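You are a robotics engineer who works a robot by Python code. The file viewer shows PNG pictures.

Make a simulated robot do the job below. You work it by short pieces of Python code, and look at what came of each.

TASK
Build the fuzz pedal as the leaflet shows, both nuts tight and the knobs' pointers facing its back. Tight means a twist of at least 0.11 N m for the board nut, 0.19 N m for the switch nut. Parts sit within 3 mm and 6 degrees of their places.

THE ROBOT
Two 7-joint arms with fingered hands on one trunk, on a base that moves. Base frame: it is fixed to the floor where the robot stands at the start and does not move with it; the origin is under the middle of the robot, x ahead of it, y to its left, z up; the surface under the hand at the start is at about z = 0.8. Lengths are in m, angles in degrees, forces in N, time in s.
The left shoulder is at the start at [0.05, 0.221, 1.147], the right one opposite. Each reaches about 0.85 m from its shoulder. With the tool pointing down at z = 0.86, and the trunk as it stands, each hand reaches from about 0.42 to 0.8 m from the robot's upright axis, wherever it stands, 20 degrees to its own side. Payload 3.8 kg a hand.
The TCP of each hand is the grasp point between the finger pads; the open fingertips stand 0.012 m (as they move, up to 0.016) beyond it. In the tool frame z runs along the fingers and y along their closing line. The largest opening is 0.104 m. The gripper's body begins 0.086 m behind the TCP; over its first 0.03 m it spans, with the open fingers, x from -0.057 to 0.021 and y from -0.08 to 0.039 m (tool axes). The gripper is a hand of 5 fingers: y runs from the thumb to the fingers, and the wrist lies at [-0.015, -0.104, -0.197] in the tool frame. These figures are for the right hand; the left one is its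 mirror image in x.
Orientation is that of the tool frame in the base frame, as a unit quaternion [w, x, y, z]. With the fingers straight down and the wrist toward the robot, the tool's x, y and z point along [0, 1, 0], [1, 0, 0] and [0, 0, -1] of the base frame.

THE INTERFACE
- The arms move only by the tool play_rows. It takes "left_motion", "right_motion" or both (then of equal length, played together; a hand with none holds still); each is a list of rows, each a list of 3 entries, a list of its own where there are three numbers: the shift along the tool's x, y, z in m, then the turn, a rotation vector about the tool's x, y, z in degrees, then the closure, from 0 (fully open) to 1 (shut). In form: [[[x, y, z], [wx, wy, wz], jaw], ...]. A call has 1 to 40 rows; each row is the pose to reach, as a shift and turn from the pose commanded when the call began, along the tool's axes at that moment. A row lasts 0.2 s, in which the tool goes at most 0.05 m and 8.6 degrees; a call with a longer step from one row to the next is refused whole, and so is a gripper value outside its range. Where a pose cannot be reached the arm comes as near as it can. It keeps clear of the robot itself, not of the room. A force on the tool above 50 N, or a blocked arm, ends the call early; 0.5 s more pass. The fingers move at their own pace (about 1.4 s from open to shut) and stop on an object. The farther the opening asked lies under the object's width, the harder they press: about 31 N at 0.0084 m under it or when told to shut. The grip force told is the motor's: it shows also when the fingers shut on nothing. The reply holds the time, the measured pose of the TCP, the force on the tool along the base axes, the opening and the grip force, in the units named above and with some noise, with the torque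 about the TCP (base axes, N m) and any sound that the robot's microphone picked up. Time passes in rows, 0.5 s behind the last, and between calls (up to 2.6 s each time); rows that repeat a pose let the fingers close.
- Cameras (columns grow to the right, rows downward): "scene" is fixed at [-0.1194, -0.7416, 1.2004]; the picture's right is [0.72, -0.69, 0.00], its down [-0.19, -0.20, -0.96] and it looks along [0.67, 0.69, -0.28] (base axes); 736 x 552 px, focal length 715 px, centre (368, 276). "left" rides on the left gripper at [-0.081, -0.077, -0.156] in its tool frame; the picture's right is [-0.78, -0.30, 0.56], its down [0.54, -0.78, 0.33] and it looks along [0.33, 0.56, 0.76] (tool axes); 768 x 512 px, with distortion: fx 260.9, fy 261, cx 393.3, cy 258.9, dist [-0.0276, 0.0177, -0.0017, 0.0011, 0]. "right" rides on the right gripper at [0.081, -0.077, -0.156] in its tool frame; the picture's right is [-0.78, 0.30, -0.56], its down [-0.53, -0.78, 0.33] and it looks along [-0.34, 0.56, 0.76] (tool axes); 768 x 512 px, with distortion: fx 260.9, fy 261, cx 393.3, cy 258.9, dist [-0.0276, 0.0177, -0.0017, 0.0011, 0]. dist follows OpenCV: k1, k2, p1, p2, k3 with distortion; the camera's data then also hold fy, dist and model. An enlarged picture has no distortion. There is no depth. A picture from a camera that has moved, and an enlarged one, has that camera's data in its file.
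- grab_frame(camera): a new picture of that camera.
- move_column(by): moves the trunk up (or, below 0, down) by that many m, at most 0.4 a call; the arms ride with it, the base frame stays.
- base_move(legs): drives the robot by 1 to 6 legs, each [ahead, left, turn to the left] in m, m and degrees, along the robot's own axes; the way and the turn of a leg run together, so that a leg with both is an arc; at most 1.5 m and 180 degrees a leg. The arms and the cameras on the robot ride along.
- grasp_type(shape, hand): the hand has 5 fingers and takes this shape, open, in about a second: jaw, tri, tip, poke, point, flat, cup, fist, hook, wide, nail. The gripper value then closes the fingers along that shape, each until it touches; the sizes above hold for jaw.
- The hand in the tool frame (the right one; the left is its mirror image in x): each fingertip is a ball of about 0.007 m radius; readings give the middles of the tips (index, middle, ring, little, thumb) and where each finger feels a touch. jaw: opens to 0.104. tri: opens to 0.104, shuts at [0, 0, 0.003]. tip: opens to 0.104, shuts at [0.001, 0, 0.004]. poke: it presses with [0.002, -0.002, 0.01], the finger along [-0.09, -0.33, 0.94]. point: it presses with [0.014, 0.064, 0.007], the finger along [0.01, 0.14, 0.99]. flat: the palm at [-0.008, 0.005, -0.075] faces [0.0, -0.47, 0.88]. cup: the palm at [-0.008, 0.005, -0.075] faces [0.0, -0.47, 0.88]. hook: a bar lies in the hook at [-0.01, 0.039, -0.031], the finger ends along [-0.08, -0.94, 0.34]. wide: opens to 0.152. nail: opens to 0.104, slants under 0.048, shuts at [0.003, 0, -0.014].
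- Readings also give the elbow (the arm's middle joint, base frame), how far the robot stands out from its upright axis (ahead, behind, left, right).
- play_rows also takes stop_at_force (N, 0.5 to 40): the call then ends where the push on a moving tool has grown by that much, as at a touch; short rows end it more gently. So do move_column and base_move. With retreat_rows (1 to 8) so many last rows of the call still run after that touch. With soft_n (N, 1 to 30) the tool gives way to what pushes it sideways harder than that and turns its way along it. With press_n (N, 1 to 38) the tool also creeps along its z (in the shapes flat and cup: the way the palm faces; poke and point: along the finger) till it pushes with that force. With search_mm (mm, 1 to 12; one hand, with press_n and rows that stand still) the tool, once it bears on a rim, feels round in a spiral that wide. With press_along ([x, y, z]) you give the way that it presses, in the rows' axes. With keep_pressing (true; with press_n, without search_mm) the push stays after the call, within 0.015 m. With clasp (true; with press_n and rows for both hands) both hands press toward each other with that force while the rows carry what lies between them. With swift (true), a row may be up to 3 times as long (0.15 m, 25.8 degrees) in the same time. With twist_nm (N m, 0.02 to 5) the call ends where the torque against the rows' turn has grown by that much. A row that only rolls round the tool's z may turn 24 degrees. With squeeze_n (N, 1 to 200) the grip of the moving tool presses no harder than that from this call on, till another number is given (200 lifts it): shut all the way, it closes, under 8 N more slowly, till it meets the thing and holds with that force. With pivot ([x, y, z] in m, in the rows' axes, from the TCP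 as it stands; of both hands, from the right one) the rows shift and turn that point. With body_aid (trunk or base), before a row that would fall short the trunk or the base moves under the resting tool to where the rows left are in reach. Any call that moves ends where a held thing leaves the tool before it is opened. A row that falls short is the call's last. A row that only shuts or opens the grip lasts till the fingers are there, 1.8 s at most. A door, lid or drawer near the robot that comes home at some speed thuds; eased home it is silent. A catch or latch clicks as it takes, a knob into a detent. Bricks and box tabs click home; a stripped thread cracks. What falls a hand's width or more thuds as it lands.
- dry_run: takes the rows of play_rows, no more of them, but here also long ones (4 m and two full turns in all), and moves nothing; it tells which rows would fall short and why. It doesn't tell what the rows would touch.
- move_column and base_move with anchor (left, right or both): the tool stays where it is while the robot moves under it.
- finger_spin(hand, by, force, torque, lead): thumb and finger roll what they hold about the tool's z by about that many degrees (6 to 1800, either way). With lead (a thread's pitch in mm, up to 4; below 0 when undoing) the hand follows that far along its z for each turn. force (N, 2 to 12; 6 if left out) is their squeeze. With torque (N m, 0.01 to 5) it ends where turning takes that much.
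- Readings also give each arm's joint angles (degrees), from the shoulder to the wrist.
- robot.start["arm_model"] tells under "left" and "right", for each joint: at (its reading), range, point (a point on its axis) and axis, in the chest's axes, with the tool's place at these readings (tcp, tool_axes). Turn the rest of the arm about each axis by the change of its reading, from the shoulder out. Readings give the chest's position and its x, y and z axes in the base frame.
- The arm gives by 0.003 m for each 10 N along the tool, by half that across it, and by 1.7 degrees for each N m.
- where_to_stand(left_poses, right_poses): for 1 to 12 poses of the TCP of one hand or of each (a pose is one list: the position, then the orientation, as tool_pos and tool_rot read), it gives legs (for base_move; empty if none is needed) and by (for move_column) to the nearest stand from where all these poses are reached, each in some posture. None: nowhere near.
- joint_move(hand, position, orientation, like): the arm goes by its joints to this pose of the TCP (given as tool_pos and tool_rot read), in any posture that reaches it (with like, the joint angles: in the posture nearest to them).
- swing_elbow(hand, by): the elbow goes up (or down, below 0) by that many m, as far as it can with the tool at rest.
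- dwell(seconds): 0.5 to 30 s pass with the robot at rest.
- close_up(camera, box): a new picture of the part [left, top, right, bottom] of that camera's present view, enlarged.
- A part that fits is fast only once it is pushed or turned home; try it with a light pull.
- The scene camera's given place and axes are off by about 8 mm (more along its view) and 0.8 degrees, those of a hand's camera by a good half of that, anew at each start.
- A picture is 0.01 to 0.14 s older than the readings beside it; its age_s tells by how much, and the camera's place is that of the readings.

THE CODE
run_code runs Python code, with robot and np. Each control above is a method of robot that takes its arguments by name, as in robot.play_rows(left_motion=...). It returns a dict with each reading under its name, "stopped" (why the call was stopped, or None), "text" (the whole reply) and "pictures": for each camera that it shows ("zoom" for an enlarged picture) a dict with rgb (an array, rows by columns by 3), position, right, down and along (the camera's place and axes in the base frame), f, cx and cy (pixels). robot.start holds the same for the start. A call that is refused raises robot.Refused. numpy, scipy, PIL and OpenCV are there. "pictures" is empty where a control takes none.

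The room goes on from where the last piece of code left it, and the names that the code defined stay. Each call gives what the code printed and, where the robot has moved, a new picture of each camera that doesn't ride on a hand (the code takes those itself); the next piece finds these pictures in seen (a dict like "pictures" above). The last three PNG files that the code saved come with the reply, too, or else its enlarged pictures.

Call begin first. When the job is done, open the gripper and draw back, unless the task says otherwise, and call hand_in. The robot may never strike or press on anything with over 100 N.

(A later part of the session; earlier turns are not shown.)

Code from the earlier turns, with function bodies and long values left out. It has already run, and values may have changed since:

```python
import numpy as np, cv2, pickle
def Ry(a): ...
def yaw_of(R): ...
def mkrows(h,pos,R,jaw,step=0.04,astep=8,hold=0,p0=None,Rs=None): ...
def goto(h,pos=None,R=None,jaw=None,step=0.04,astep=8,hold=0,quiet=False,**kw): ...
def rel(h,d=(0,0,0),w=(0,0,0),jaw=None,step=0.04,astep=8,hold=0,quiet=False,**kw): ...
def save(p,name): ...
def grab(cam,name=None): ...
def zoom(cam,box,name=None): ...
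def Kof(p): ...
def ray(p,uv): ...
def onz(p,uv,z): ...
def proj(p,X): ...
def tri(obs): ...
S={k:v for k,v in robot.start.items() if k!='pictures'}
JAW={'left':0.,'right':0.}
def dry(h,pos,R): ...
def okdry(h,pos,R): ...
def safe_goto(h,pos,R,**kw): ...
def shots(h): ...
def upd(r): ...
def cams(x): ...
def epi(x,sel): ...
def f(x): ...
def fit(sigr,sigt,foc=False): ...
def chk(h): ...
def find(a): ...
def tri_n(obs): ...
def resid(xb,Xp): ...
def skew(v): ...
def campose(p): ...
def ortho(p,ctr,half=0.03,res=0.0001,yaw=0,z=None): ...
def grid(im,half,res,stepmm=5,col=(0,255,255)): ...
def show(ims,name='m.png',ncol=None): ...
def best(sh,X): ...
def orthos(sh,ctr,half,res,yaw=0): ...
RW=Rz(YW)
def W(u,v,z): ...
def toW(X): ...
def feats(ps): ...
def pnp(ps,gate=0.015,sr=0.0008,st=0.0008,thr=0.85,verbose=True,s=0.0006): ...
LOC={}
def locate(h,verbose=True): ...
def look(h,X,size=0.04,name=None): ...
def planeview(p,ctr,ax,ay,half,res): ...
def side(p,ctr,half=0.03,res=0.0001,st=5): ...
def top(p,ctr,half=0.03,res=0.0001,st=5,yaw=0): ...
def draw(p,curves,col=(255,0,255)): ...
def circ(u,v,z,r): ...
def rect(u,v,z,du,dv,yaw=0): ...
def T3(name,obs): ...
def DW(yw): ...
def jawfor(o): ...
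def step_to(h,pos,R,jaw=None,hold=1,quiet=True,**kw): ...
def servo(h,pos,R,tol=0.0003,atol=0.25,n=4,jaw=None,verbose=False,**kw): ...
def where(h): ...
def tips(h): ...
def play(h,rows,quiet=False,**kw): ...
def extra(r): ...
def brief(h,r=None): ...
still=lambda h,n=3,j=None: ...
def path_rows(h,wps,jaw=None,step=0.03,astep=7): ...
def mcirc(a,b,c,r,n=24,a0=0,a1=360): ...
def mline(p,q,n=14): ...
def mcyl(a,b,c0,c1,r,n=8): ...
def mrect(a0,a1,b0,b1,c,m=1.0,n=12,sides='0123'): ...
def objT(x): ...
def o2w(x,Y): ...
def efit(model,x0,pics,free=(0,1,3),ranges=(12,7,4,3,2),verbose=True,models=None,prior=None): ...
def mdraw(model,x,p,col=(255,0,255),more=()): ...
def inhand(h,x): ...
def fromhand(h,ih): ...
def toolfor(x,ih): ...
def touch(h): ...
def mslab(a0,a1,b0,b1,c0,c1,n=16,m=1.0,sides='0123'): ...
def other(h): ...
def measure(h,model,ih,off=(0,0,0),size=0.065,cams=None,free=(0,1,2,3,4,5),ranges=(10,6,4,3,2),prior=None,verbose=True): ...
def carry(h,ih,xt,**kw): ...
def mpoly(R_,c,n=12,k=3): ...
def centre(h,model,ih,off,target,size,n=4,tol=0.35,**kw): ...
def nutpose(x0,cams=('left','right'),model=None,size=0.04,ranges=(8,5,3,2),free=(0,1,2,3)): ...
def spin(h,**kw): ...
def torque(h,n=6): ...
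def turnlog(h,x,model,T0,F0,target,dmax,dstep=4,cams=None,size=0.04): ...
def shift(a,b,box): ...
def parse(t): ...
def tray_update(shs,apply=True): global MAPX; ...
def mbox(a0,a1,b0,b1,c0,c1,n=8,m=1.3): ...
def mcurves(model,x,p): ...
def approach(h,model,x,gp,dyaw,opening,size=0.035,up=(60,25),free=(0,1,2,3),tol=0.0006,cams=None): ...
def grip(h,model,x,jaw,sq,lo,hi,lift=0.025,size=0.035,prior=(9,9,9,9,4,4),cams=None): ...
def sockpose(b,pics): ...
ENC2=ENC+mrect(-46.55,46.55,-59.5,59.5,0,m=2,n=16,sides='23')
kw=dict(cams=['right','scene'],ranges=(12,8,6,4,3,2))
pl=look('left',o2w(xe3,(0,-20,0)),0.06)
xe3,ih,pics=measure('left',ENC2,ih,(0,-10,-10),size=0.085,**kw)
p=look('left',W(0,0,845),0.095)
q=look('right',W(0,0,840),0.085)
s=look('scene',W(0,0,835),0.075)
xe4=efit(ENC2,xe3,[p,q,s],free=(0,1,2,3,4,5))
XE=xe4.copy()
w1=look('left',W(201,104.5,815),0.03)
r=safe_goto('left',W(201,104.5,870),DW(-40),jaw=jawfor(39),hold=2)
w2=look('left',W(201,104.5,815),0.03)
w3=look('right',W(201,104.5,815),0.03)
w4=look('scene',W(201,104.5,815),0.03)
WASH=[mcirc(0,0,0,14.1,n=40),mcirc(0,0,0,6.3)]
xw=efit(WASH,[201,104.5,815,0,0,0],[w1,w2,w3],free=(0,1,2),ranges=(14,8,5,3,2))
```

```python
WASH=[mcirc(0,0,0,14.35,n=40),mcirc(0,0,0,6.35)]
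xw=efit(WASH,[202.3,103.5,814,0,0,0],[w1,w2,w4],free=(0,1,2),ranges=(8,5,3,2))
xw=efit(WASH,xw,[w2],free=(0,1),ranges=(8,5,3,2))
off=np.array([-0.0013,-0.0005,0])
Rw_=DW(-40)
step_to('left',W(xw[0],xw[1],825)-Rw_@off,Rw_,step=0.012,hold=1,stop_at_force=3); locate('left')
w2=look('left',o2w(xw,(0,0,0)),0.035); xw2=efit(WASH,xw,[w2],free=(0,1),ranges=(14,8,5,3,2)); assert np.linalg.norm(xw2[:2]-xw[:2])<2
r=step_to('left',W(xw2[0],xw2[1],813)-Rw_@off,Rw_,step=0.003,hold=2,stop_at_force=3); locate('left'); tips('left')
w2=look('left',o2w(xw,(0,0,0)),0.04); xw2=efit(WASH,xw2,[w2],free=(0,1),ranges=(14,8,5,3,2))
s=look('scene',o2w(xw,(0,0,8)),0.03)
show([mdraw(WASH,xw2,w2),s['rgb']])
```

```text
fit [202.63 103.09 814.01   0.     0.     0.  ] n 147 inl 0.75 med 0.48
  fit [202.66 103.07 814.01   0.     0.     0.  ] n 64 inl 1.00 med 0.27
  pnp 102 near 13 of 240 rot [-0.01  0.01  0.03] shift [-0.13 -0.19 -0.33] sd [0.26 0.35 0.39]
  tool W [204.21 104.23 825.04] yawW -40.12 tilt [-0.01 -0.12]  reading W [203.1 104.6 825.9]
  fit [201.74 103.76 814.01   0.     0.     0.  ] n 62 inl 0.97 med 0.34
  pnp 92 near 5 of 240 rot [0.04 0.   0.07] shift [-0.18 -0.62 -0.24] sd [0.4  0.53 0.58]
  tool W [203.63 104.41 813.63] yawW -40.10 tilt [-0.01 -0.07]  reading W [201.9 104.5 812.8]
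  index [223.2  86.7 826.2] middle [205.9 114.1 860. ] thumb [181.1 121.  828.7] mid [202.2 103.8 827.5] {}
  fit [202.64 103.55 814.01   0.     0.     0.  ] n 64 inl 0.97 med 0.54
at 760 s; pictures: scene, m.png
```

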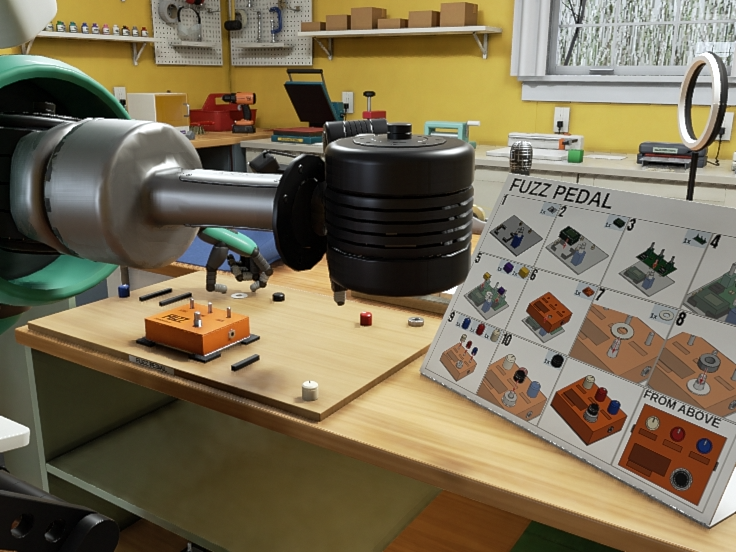

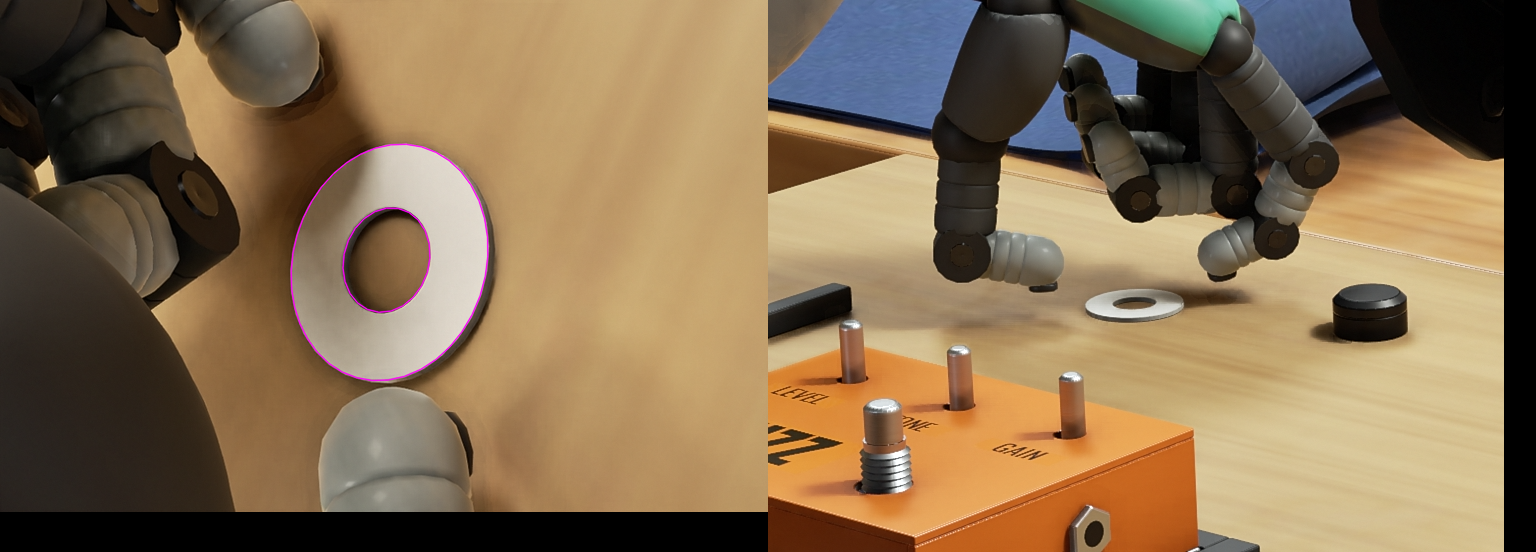

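```python
r=rel('left',RW@[0.0003,-0.0002,-0.003],step=0.001,stop_at_force=2)
r=play('left',still('left',8),press_n=3); touch('left')
s1=look('scene',o2w(xw,(0,0,8)),0.03)
r=play('left',still('left',8,1.0),press_n=3,squeeze_n=5); touch('left')
locate('left'); tips('left')
w2=look('left',o2w(xw,(0,0,0)),0.04); s=look('scene',o2w(xw,(0,0,8)),0.03)
crop=lambda p:p['rgb'][150:400,150:650]
show([w2['rgb'],np.vstack([crop(s1),crop(s)])])
```

```text
l t 761.1 readW [202.8 104.7 812.2] yawW -40.1 F [-0.2  0.1 -0.4] T [0.01, -0.03, -0.01] open 0.0392 grip 0.0
l t 763.0 readW [200.9 105.  804.9] yawW -39.9 F [ 0.  -0.1  1.3] T [-0.05, -0.01, 0.01] open 0.0404 grip 0.1
  touch [[-0.0051, 0.0228, -0.0075], None, None, None, None]
l t 765.5 readW [201.  105.2 805.3] yawW -40.1 F [-0.4  0.2  3.4] T [-0.01, -0.01, 0.0] open 0.0225 grip 4.8
  touch [[-0.0021, 0.0145, -0.0073], None, None, None, [-0.0009, -0.0166, -0.0073]]
  pnp 90 near 11 of 224 rot [ 0.01 -0.01  0.04] shift [-0.   -0.21 -0.18] sd [0.3  0.48 0.57]
  tool W [202.83 104.11 805.11] yawW -40.12 tilt [ 0.01 -0.14]  reading W [201.  105.2 805.3]
  index [213.9  90.3 818.7] middle [206.  113.  862.4] thumb [185.1 115.3 818.8] mid [199.5 102.8 818.7] {'left_touch': [[-0.0021, 0.0145, -0.0073], None, None, None, [-0.0009, -0.0166, -0.0073]]}
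at 766 s; pictures: scene, m.png
```

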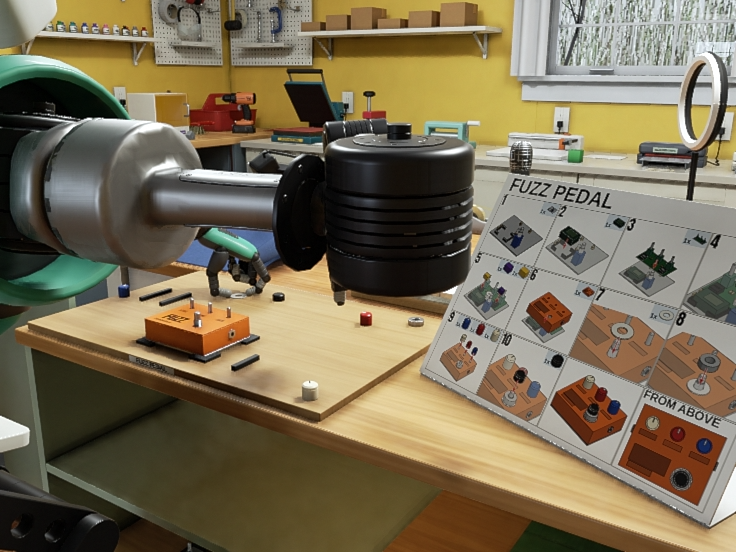

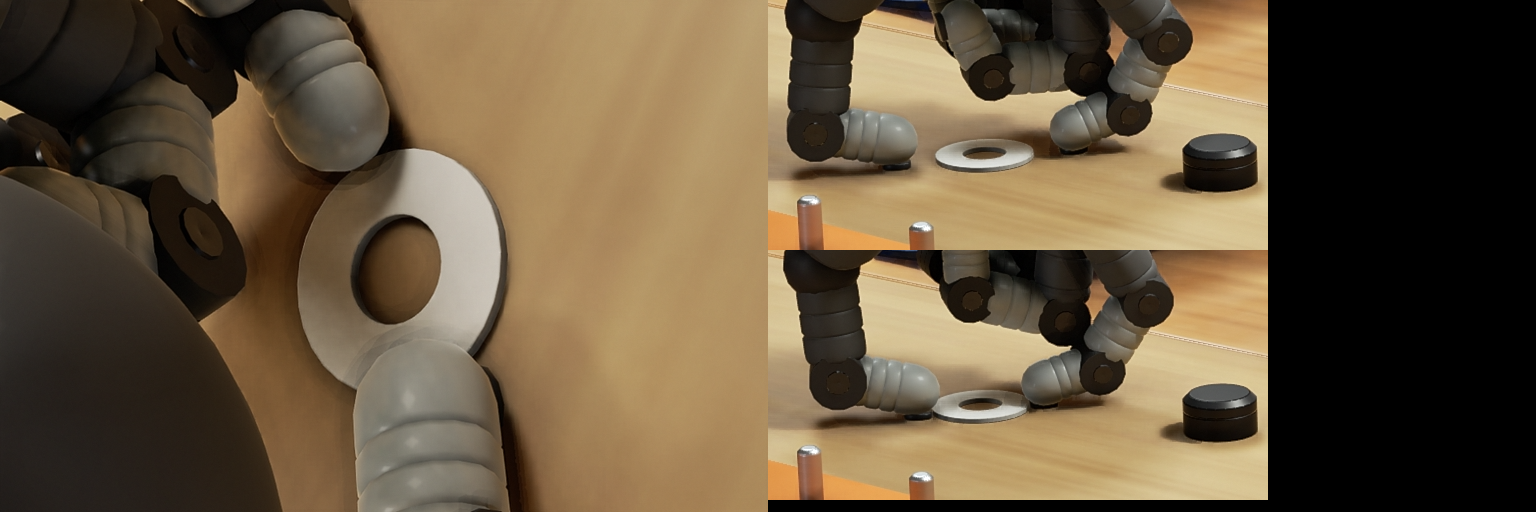

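```python
r=rel('left',[0,0,0.016],step=0.008,hold=3); touch('left')
locate('left'); locate('right'); tips('left')
X=LOC['left']['p']+[0,0,0.008]
w2=look('left',X,0.04); w3=look('right',X,0.03); s=look('scene',X,0.03)
show([w2['rgb'],s['rgb']])
```

```text
l t 766.6 readW [203.  105.3 821. ] yawW -40.1 F [-0.2  0.3  0.5] T [0.01, -0.01, -0.02] open 0.0223 grip 5.0
  touch [[-0.0003, 0.0138, -0.0064], None, None, None, [-0.0021, -0.0154, -0.0063]]
  pnp 94 near 6 of 238 rot [-0.01 -0.04 -0.  ] shift [0.11 0.08 0.2 ] sd [0.28 0.47 0.62]
  tool W [202.21 105.57 820.65] yawW -40.11 tilt [-0.01 -0.14]  reading W [203.  105.3 821. ]
  pnp 172 near 31 of 396 rot [-0.    0.01 -0.06] shift [-0.09 -0.5   0.65] sd [0.18 0.23 0.23]
  tool W [  23.38 -238.73  927.16] yawW 39.51 tilt [ 0.56 -0.09]  reading W [  24.5 -238.7  926.1]
  index [213.3  91.8 834.2] middle [205.4 114.5 877.9] thumb [184.4 116.8 834.3] mid [198.9 104.3 834.3] {'left_touch': [[-0.0003, 0.0138, -0.0064], None, None, None, [-0.0021, -0.0154, -0.0063]]}
at 767 s; pictures: scene, m.png
```

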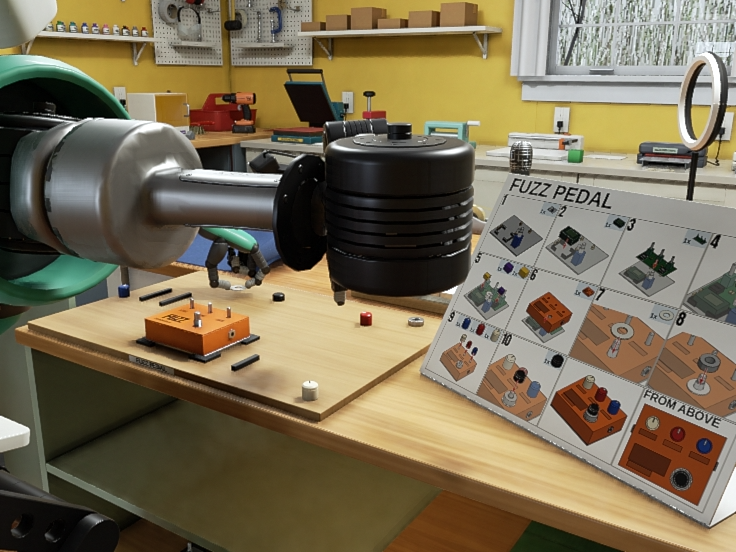

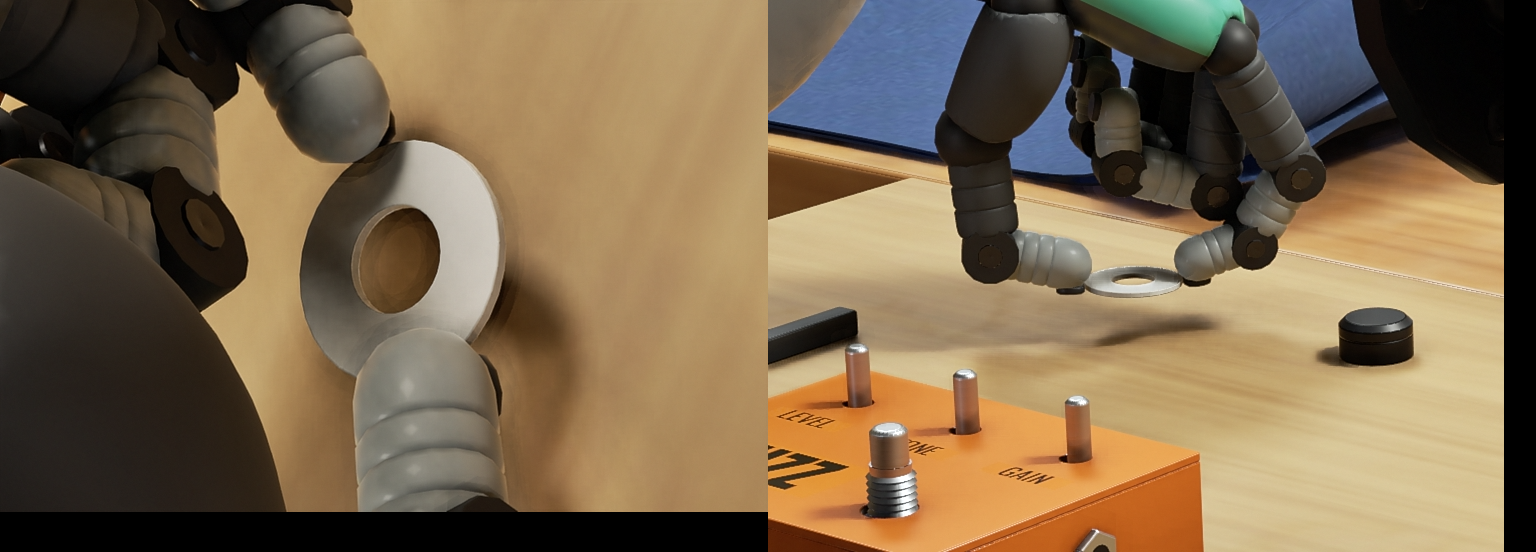

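```python
Xw,e=tri([(w2,(396,258)),(s,(365,279))]); print(toW(Xw),e)
xw3=efit(WASH,[*toW(Xw),0,0,0],[w2,w3,s],free=(0,1,2,4,5),ranges=(10,6,4,3,2)); ih=inhand('left',xw3); print(ih[0]*1000)
r=rel('left',[0,0,0.07],step=0.008,quiet=True); assert not r['stopped']
locate('left',verbose=False)
pos,_=toolfor(np.array([-24.2,-28.55,897,*xw3[3:]]),ih)
r=step_to('left',pos,LOC['left']['R'],step=0.012,hold=2,quiet=False); assert not r['stopped']
kw=dict(cams=['left','right','scene'],free=(0,1,2,4,5),ranges=(12,8,6,4,3,2))
xw3,ih,pics=centre('left',WASH,ih,(0,0,0),(-24.2,-28.55,874),0.035,n=3,tol=0.4,**kw)
show([mdraw(WASH,xw3,p) for p in pics],ncol=2)
```

```text
[200.4994 105.0351 828.8902] [0.4, 0.4]
  fit [200.63 105.17 828.63   0.     2.03   2.  ] n 158 inl 0.66 med 0.63
[-1.3409 -0.9335 -7.9774]
l t 773.7 readW [-23.5 -28.8 891.1] yawW -40.1 F [ 0.  -0.8 -0. ] T [-0.02, -0.05, 0.0] open 0.023 grip 4.4
  fit [-24.34 -28.44 898.71   0.04   0.21  -0.11] n 175 inl 0.86 med 0.46
   err [  0.14  -0.11 -24.71]
  fit [-24.17 -28.2  873.97   0.02  -0.03  -0.18] n 176 inl 0.89 med 0.28
   err [-0.03 -0.35  0.03]
at 776 s; pictures: scene, m.png
```

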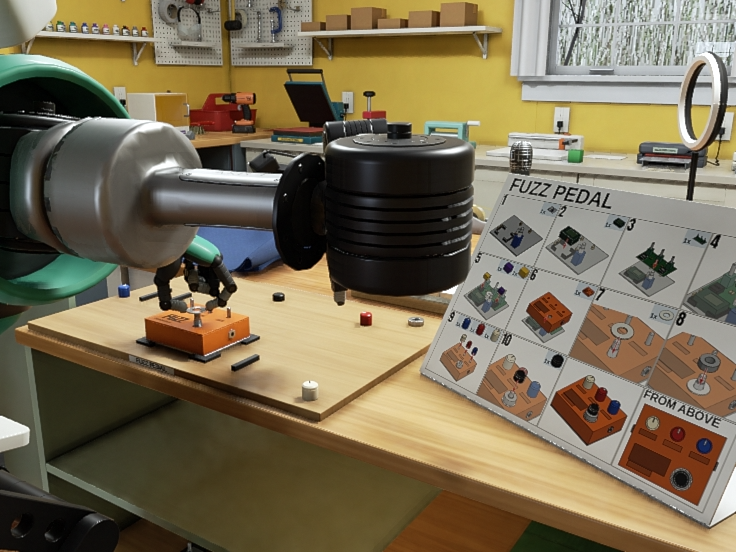

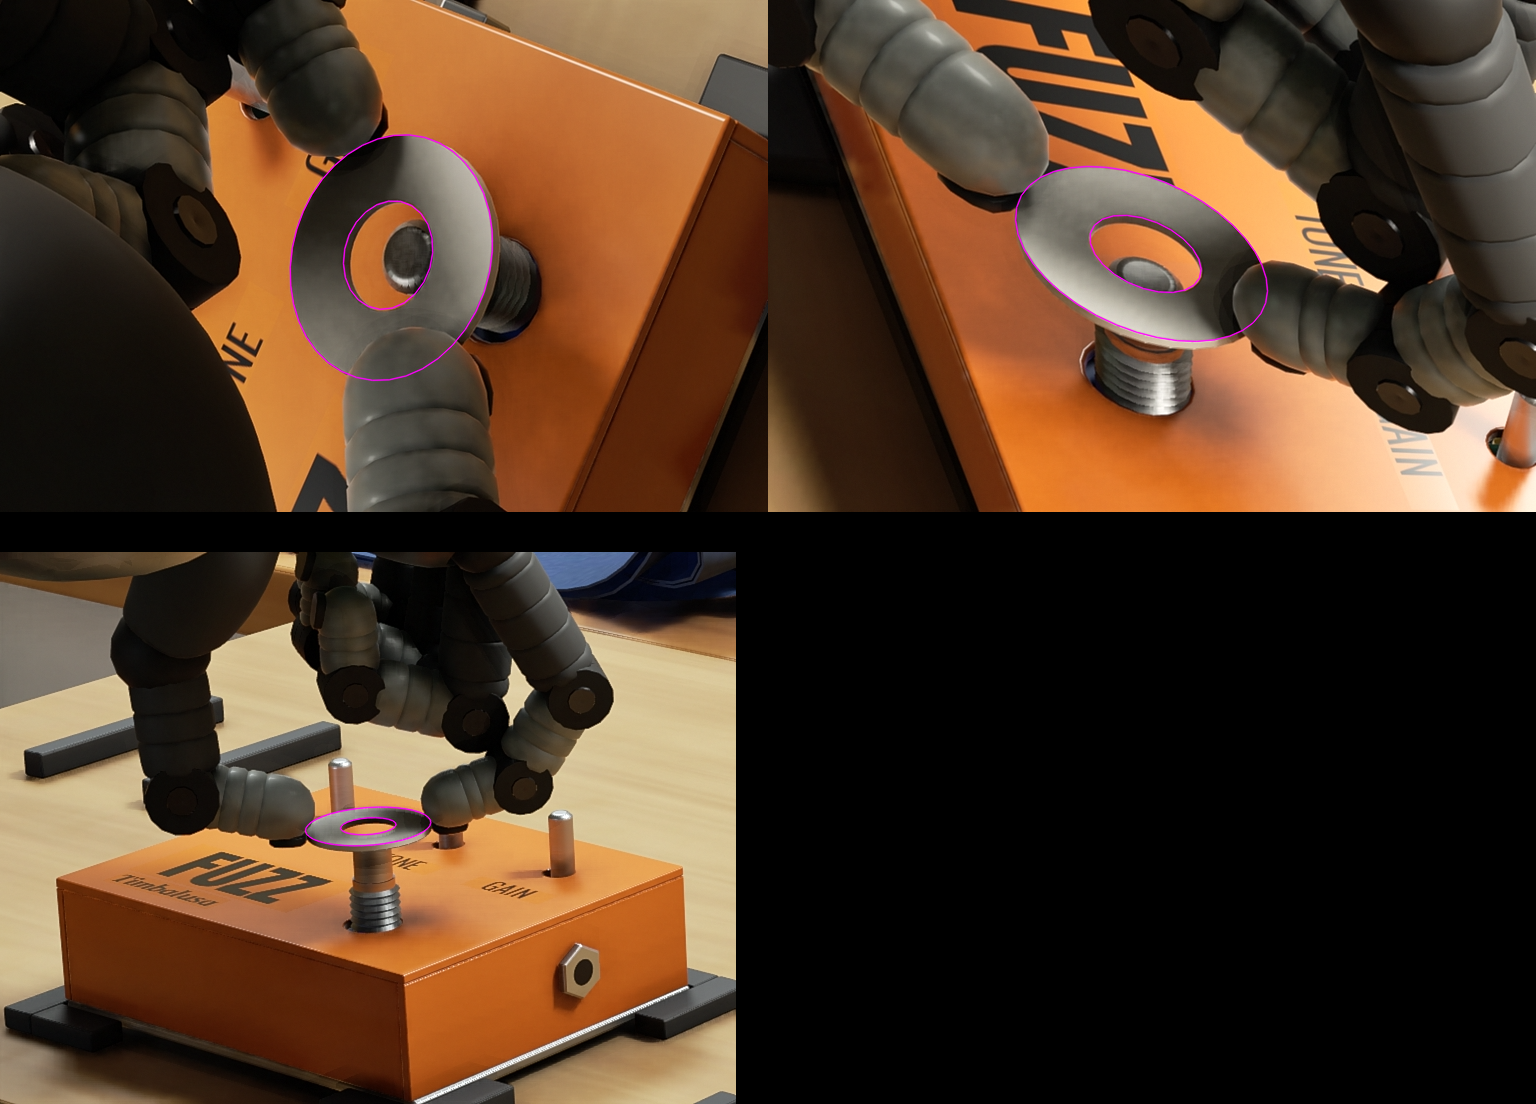

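```python
r=rel('left',RW@[0,-0.0003,-0.010],step=0.0015,hold=2,stop_at_force=1.5)
xw3,ih,pics=centre('left',WASH,ih,(0,0,0),(-24.2,-28.6,863),0.035,n=2,tol=0.3,**kw)
r=rel('left',RW@[0,0,-0.008],step=0.001,hold=2,stop_at_force=1.5); touch('left')
xw3,ih,pics=measure('left',WASH,ih,size=0.035,**kw)
show([pics[0]['rgb'],pics[2]['rgb']],ncol=2)
```

```text
l t 778.3 readW [-23.3 -28.5 855.9] yawW -40.1 F [ 0.2 -0.2  0.2] T [0.01, 0.0, 0.0] open 0.023 grip 5.1
  fit [-23.52 -28.35 863.71  -0.02  -0.02  -0.07] n 159 inl 0.67 med 0.67
   err [-0.68 -0.25 -0.71]
  fit [-24.97 -28.36 863.69   0.04   0.09   0.08] n 165 inl 0.78 med 0.53
   err [ 0.77 -0.24 -0.69]
  fit [-24.59 -28.91 862.89  -0.02  -0.03  -0.1 ] n 164 inl 0.76 med 0.63
   err [0.39 0.31 0.11]
l t 782.6 readW [-22.5 -28.7 845.7] yawW -40.1 F [-0.1  0.4  0.5] T [0.0, -0.01, 0.03] open 0.023 grip 4.5
  touch [[-0.0013, 0.0147, -0.0077], None, None, None, [-0.0006, -0.0149, -0.0075]]
  fit [-24.5  -28.35 854.17   0.02   2.86  -2.72] n 139 inl 0.70 med 0.64
at 783 s; pictures: scene, m.png
```

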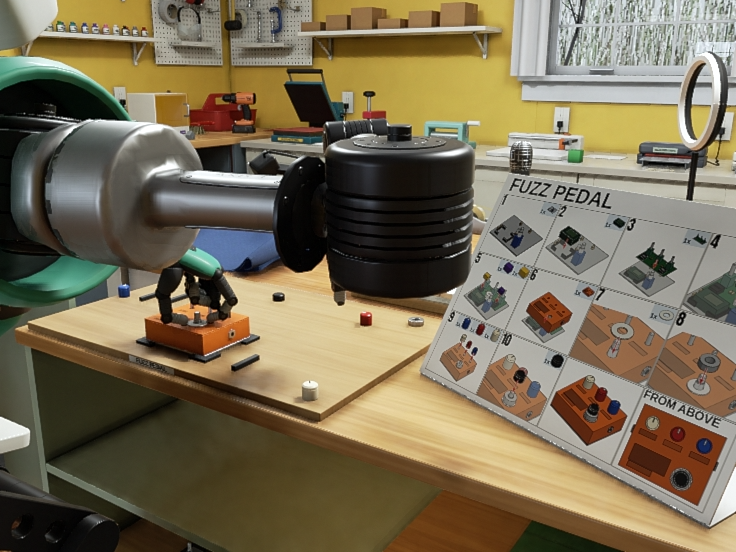

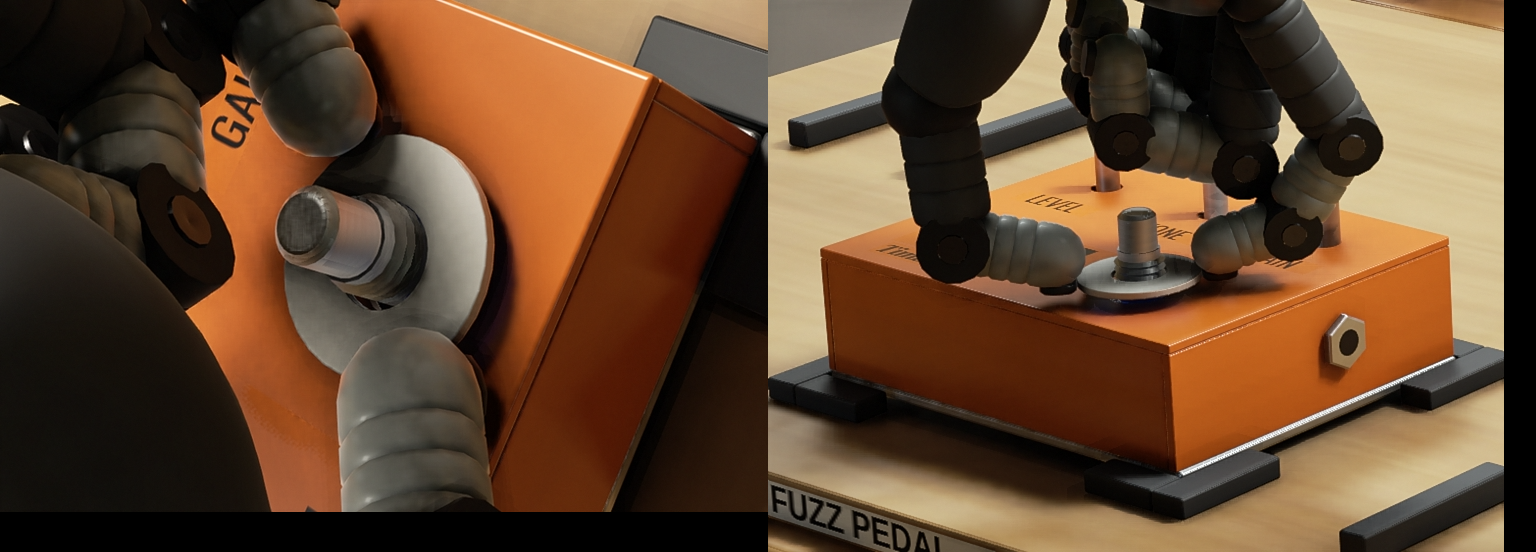

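```python
j=jawfor(36)
rows=[[[0,0,0],[0,0,0],j]]+[[[0,0,-0.002*k],[0,0,0],j] for k in (1,2,3)]
r=play('left',rows); touch('left')
r=rel('left',[0,0,0.06],step=0.008,hold=2)
locate('left'); locate('right')
X=W(-24.3,-28.5,853)
pics=[look(c,X,0.035) for c in ('left','right','scene')]
xw4=efit(WASH,[-24.3,-28.5,851,0,0,0],pics,free=(0,1,2,4,5),ranges=(12,8,5,3,2))
n1=look('right',W(247,-233,820),0.035)
show([mdraw(WASH,xw4,pics[0]),pics[2]['rgb']])
```

```text
l t 784.3 readW [-23.1 -28.9 852.6] yawW -40.1 F [-0.8 -0.3  0.4] T [-0.05, 0.02, -0.02] open 0.0354 grip 0.0
  touch None
l t 786.4 readW [-22.9 -28.5 911.9] yawW -40.1 F [-0.2  0.  -0.5] T [-0.01, 0.0, 0.0] open 0.0354 grip 0.0
  pnp 260 near 21 of 476 rot [0.07 0.01 0.1 ] shift [-0.99  0.6   0.22] sd [0.2  0.26 0.21]
  tool W [-22.38 -28.61 911.28] yawW -40.11 tilt [-0.01 -0.1 ]  reading W [-22.9 -28.5 911.9]
  pnp 164 near 35 of 377 rot [ 0.    0.02 -0.05] shift [-0.16 -0.52  0.69] sd [0.18 0.24 0.23]
  tool W [  23.04 -238.81  926.96] yawW 39.49 tilt [ 0.54 -0.08]  reading W [  24.2 -238.7  925.9]
  fit [-24.63 -28.64 851.53   0.     0.56  -0.39] n 180 inl 0.90 med 0.27
at 786 s; pictures: scene, m.png
```

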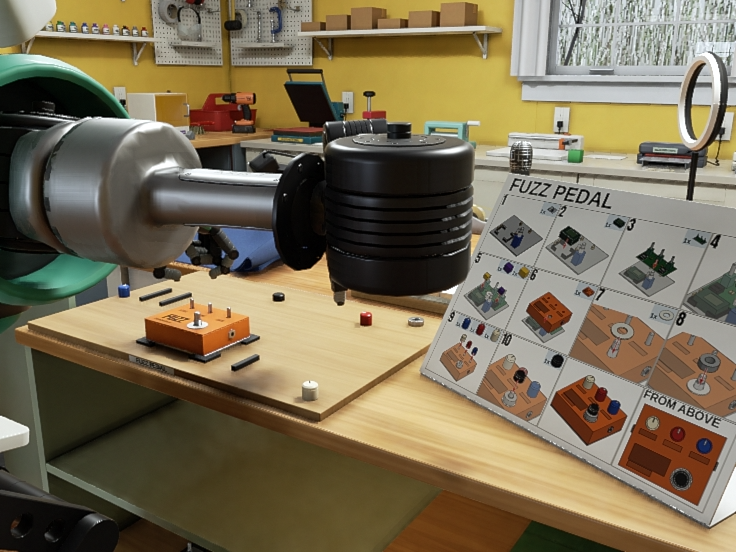

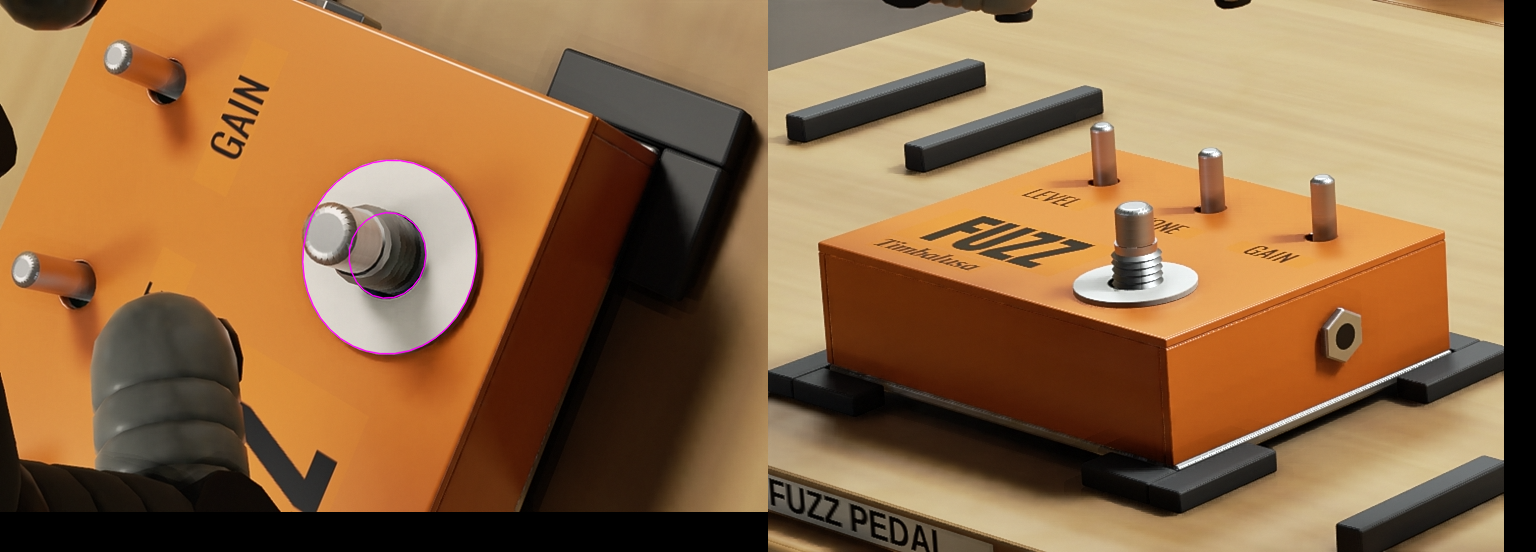

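```python
safe_goto('left',W(60,210,970),DW(-30),quiet=True)
upd(robot.grasp_type(shape='nail',hand='right')); JAW['right']=0
r=safe_goto('right',W(150,-220,930),DW(0),jaw=jawfor(36),quiet=True); assert r
r=safe_goto('right',W(247,-233,865),DW(-30),hold=2); assert r
print(S['right_joint angles'],S['right_elbow'],S['right_fingertips'])
locate('right')
n2=look('right',W(247,-233,820),0.035); n3=look('scene',W(247,-233,818),0.03)
show([top(n1,W(247,-233,821.3),0.018,0.00008,2),top(n2,W(247,-233,821.3),0.018,0.00008,2),side(n3,W(247,-233,817),0.018,0.00008,2)])
for yw in (-30,-60,-90):
    rows=path_rows('right',[(W(247,-233,806),-30),(W(247,-233,900),-30),(W(-24,-28.6,900),yw),(W(-24,-28.6,848),yw)],step=0.045,astep=8)
    print(yw,robot.dry_run(right_motion=rows)['text'].split('\n')[0])
```

```text
r t 792.7 readW [ 247.2 -233.2  865.3] yawW -30.1 F [ 0.5 -0.2  0. ] T [-0.02, -0.03, 0.0] open 0.0365 grip 0.1
[91.0, 36.2, -83.8, 77.0, -132.8, 77.2, -104.9] [0.3714, -0.2633, 1.0636] [[0.0022, 0.0252, -0.0147], [-0.008, -0.0038, -0.0467], [-0.0252, -0.0071, -0.0546], [-0.0372, -0.0079, -0.0622], [0.0014, -0.0259, -0.015]]
  pnp 82 near 14 of 222 rot [-0.02 -0.02 -0.01] shift [-0.48 -0.66  0.45] sd [0.25 0.32 0.4 ]
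  tool W [ 245.51 -232.92  865.92] yawW -30.00 tilt [ 0.06 -0.33]  reading W [ 247.2 -233.2  865.3]
-30 every row is in reach
-60 every row is in reach
-90 every row is in reach
at 793 s; pictures: scene, m.png
```

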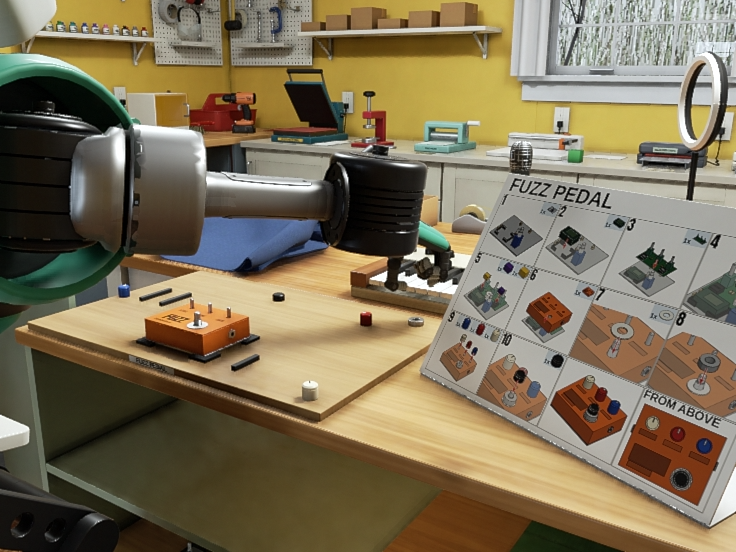

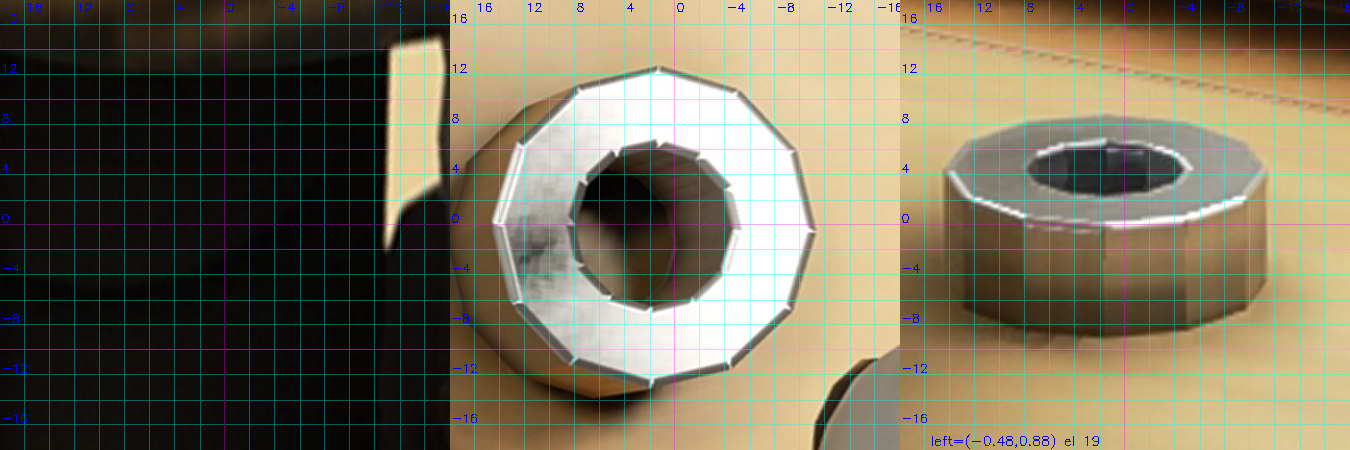

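```python
SN=mpoly(12.8,0)+mpoly(6.55,0,k=2)+[mcyl(0,0,-8.2,-0.8,12.65,8)]
xs=efit(SN,[246.8,-231.4,821.5,13.7,0,0],[n2,n3],free=(0,1,2,3),ranges=(6,4,3,2))
xs=efit(SN,xs,[n2],free=(0,1,3),ranges=(6,4,3,2))
off=np.array([0.0018,-0.0003,0]); Rw_=DW(xs[3]-60)
step_to('right',W(xs[0],xs[1],826)-Rw_@off,Rw_,step=0.012,hold=2,stop_at_force=3); locate('right')
n2=look('right',o2w(xs,(0,0,0)),0.035); xs2=efit(SN,xs,[n2],free=(0,1,3),ranges=(14,8,5,3,2)); assert np.linalg.norm(xs2[:2]-xs[:2])<2
r=step_to('right',W(xs2[0],xs2[1],809.5)-Rw_@off,Rw_,step=0.003,hold=2,stop_at_force=3); locate('right'); tips('right')
n2=look('right',o2w(xs,(0,0,0)),0.04); xs2=efit(SN,xs2,[n2],free=(0,1,3),ranges=(14,8,5,3,2))
s=look('scene',o2w(xs,(0,0,0)),0.03)
show([mdraw(SN,xs2,n2),s['rgb']])
```

```text
fit [ 246.67 -231.17  821.13   13.57    0.      0.  ] n 149 inl 0.68 med 0.46
  fit [ 246.67 -231.13  821.13   13.61    0.      0.  ] n 75 inl 0.76 med 0.43
  pnp 8 near 6 of 86 rot [0. 0. 0.] shift [ 0.19 -0.25  0.11] sd [0.34 0.32 0.51]
  tool W [ 247.46 -232.18  826.93] yawW -46.62 tilt [0.13 0.03]  reading W [ 247.8 -233.5  825.5]
  fit [ 247.46 -231.87  821.13   13.46    0.      0.  ] n 59 inl 0.69 med 0.43
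  pnp 10 near 8 of 75 rot [-0.  0.  0.] shift [0.22 0.05 0.27] sd [0.37 0.27 0.41]
  tool W [ 245.51 -232.47  809.66] yawW -46.06 tilt [-0.09  0.37]  reading W [ 247.2 -232.8  808.5]
  index [ 264.6 -249.2  824.2] middle [ 237.2 -235.6  856.4] thumb [ 228.6 -212.9  824.8] mid [ 246.6 -231.1  824.5] {}
  fit [ 246.44 -231.88  821.13   13.37    0.      0.  ] n 61 inl 0.80 med 0.42
at 797 s; pictures: scene, m.png
```

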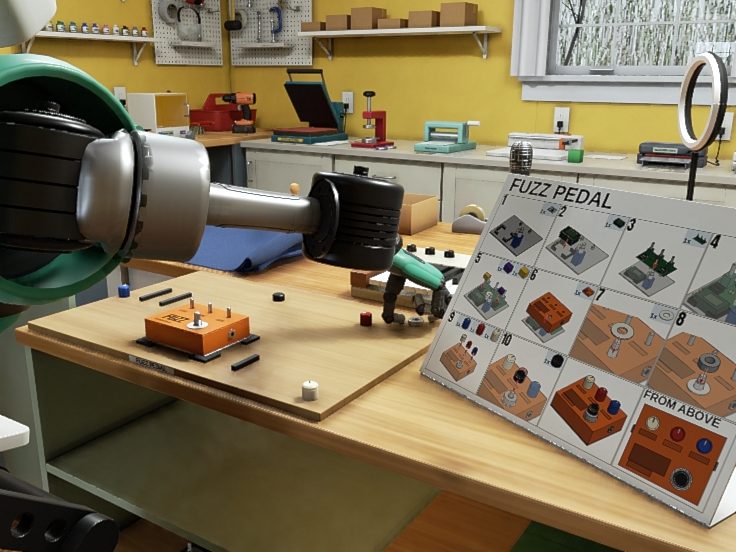

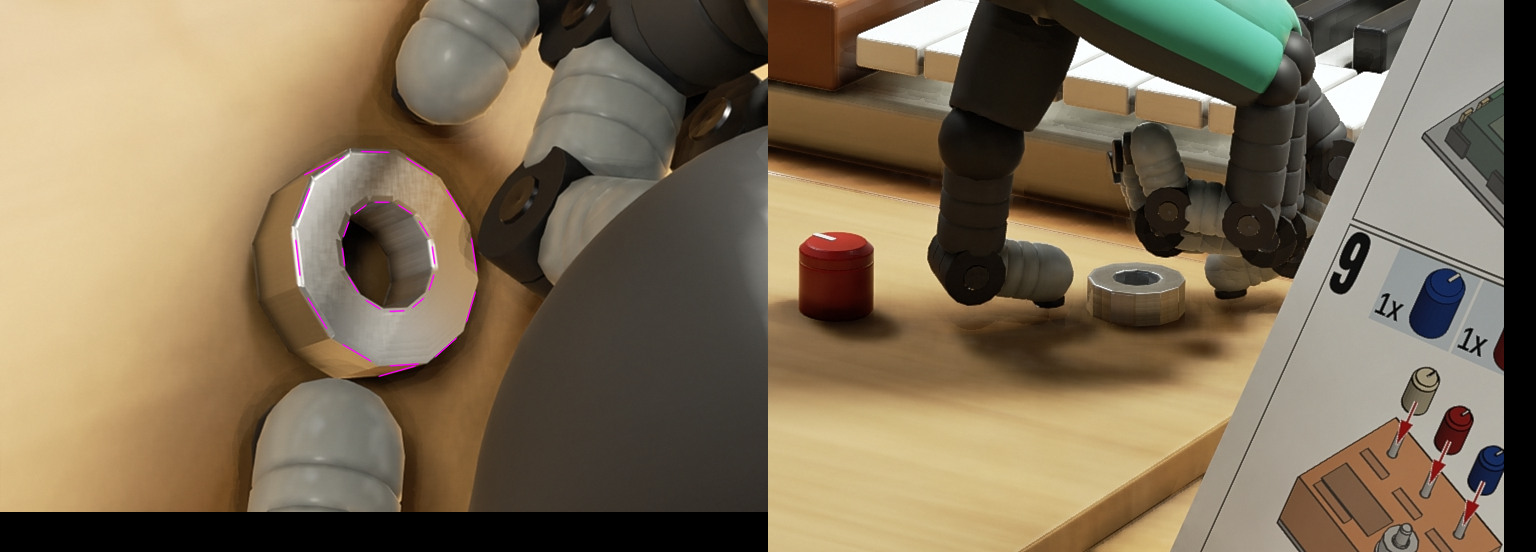

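```python
r=rel('right',RW@[-0.0002,-0.0006,-0.002],step=0.001,stop_at_force=2)
r=play('right',still('right',6),press_n=2); touch('right')
r=play('right',still('right',6,0.9),press_n=2,squeeze_n=5); touch('right')
assert not r['stopped'] and S['right_opening']>0.017
r=rel('right',[0,0,0.024],step=0.008,hold=3); touch('right')
locate('right'); tips('right')
x0=np.r_[toW(LOC['right']['p']+LOC['right']['R']@[0.0018,0,-0.016]),xs2[3],0,0]
pics=[look(c,o2w(x0,(0,0,-3)),0.035) for c in ('right','scene')]
xs3=efit(SN,x0,pics,free=(0,1,2,3,4,5),ranges=(20,12,8,5,3,2),prior=(9,9,9,9,4,4)); ih=inhand('right',xs3); print(ih[0]*1000)
show([mdraw(SN,xs3,p) for p in pics])
```

```text
r t 798.2 readW [ 247.  -234.7  805.4] yawW -46.0 F [ 0.1 -0.   1. ] T [0.0, -0.04, -0.04] open 0.0365 grip 0.0
r t 799.9 readW [ 247.3 -234.9  805.4] yawW -46.2 F [ 0.3 -0.3  2. ] T [-0.01, -0.11, 0.02] open 0.0363 grip 0.1
  touch [[0.0055, 0.0224, -0.0067], None, None, None, None]
r t 801.9 readW [ 247.1 -234.9  805.1] yawW -46.2 F [-0.2  0.3  1.8] T [0.0, -0.02, -0.04] open 0.0205 grip 5.0
  touch [[0.0035, 0.0116, -0.0107], None, None, None, [0.0017, -0.0131, -0.0138]]
r t 803.6 readW [ 247.8 -234.1  828.4] yawW -46.1 F [-0.4  0.1 -0.2] T [0.05, -0.01, 0.02] open 0.0205 grip 4.9
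  touch [[0.0031, 0.0127, -0.013], None, None, None, [0.0018, -0.0135, -0.0154]]
  pnp 12 near 9 of 90 rot [-0.  0. -0.] shift [-0.2  -0.08  0.02] sd [0.28 0.27 0.33]
  tool W [ 246.9  -233.94  829.02] yawW -46.15 tilt [-0.29 -0.09]  reading W [ 247.8 -234.1  828.4]
  index [ 260.8 -244.   842.1] middle [ 240.4 -237.7  886.4] thumb [ 236.1 -218.3  843.9] mid [ 248.4 -231.1  843. ] {'right_touch': [[0.0031, 0.0127, -0.013], None, None, None, [0.0018, -0.0135, -0.0154]]}
  fit [ 249.16 -231.58  843.42   13.63    0.69    0.87] n 129 inl 0.70 med 0.46
[  3.1965  -0.1622 -14.412 ]
at 804 s; pictures: scene, m.png
```

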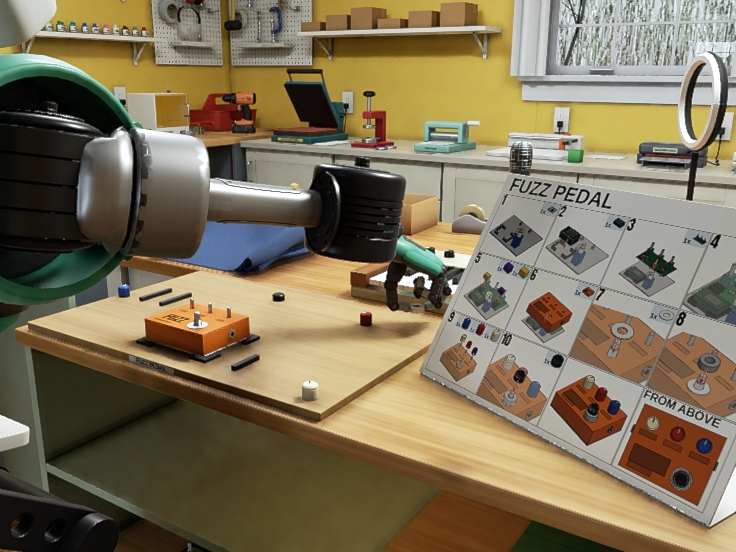

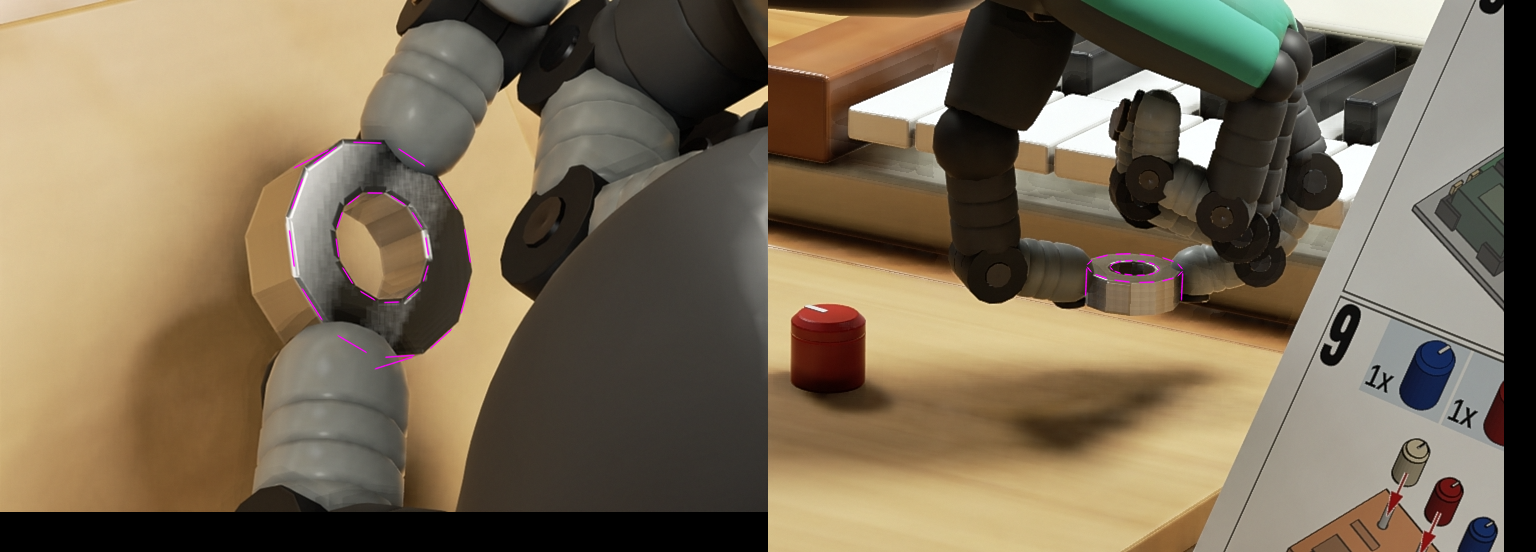

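```python
print(len(SN),[ (k,np.round(d,1)[[0,-1]].tolist() if k=='c' else d) for k,d in SN])
print(XE, xs3, ih)
x,ih_,pics=measure('right',SN,ih,off=(0,0,-3),size=0.035,cams=['right','scene'],free=(0,1,2,3))
print(ih_[0]*1000)
show([pics[0]['rgb'],mdraw(SN,x,pics[0]),pics[1]['rgb'],np.asarray(grab('scene')['rgb'])],'m.png',2)
```

```text
25 [('c', [[11.7, 4.5, 0.0], [9.7, 7.9, 0.0]]), ('c', [[7.9, 9.7, 0.0], [4.5, 11.7, 0.0]]), ('c', [[2.0, 12.4, 0.0], [-2.0, 12.4, 0.0]]), ('c', [[-4.5, 11.7, 0.0], [-7.9, 9.7, 0.0]]), ('c', [[-9.7, 7.9, 0.0], [-11.7, 4.5, 0.0]]), ('c', [[-12.4, 2.0, 0.0], [-12.4, -2.0, 0.0]]), ('c', [[-11.7, -4.5, 0.0], [-9.7, -7.9, 0.0]]), ('c', [[-7.9, -9.7, 0.0], [-4.5, -11.7, 0.0]]), ('c', [[-2.0, -12.4, 0.0], [2.0, -12.4, 0.0]]), ('c', [[4.5, -11.7, 0.0], [7.9, -9.7, 0.0]]), ('c', [[9.7, -7.9, 0.0], [11.7, -4.5, 0.0]]), ('c', [[12.4, -2.0, 0.0], [12.4, 2.0, 0.0]]), ('c', [[6.0, 2.3, 0.0], [5.0, 4.0, 0.0]]), ('c', [[4.0, 5.0, 0.0], [2.3, 6.0, 0.0]]), ('c', [[1.0, 6.3, 0.0], [-1.0, 6.3, 0.0]]), ('c', [[-2.3, 6.0, 0.0], [-4.0, 5.0, 0.0]]), ('c', [[-5.0, 4.0, 0.0], [-6.0, 2.3, 0.0]]), ('c', [[-6.3, 1.0, 0.0], [-6.3, -1.0, 0.0]]), ('c', [[-6.0, -2.3, 0.0], [-5.0, -4.0, 0.0]]), ('c', [[-4.0, -5.0, 0.0], [-2.3, -6.0, 0.0]]), ('c', [[-1.0, -6.3, 0.0], [1.0, -6.3, 0.0]]), ('c', [[2.3, -6.0, 0.0], [4.0, -5.0, 0.0]]), ('c', [[5.0, -4.0, 0.0], [6.0, -2.3, 0.0]]), ('c', [[6.3, -1.0, 0.0], [6.3, 1.0, 0.0]]), ('cyl', (0, 0, -8.2, -0.8, 12.65, 8))]
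[  1.7446  -0.4657 849.6419  -0.4676   0.2769  -0.0243] [ 249.1638 -231.5829  843.4204   13.625     0.6915    0.8665] (array([ 0.0032, -0.0002, -0.0144]), array([[ 0.8641,  0.5033, -0.0022],
       [ 0.5033, -0.8639,  0.0168],
       [ 0.0065, -0.0156, -0.9999]]))
  fit [ 249.15 -231.57  843.44   14.04    0.69    0.87] n 121 inl 0.74 med 0.52
[  3.2145  -0.1753 -14.439 ]
at 804 s; pictures: m.png
```

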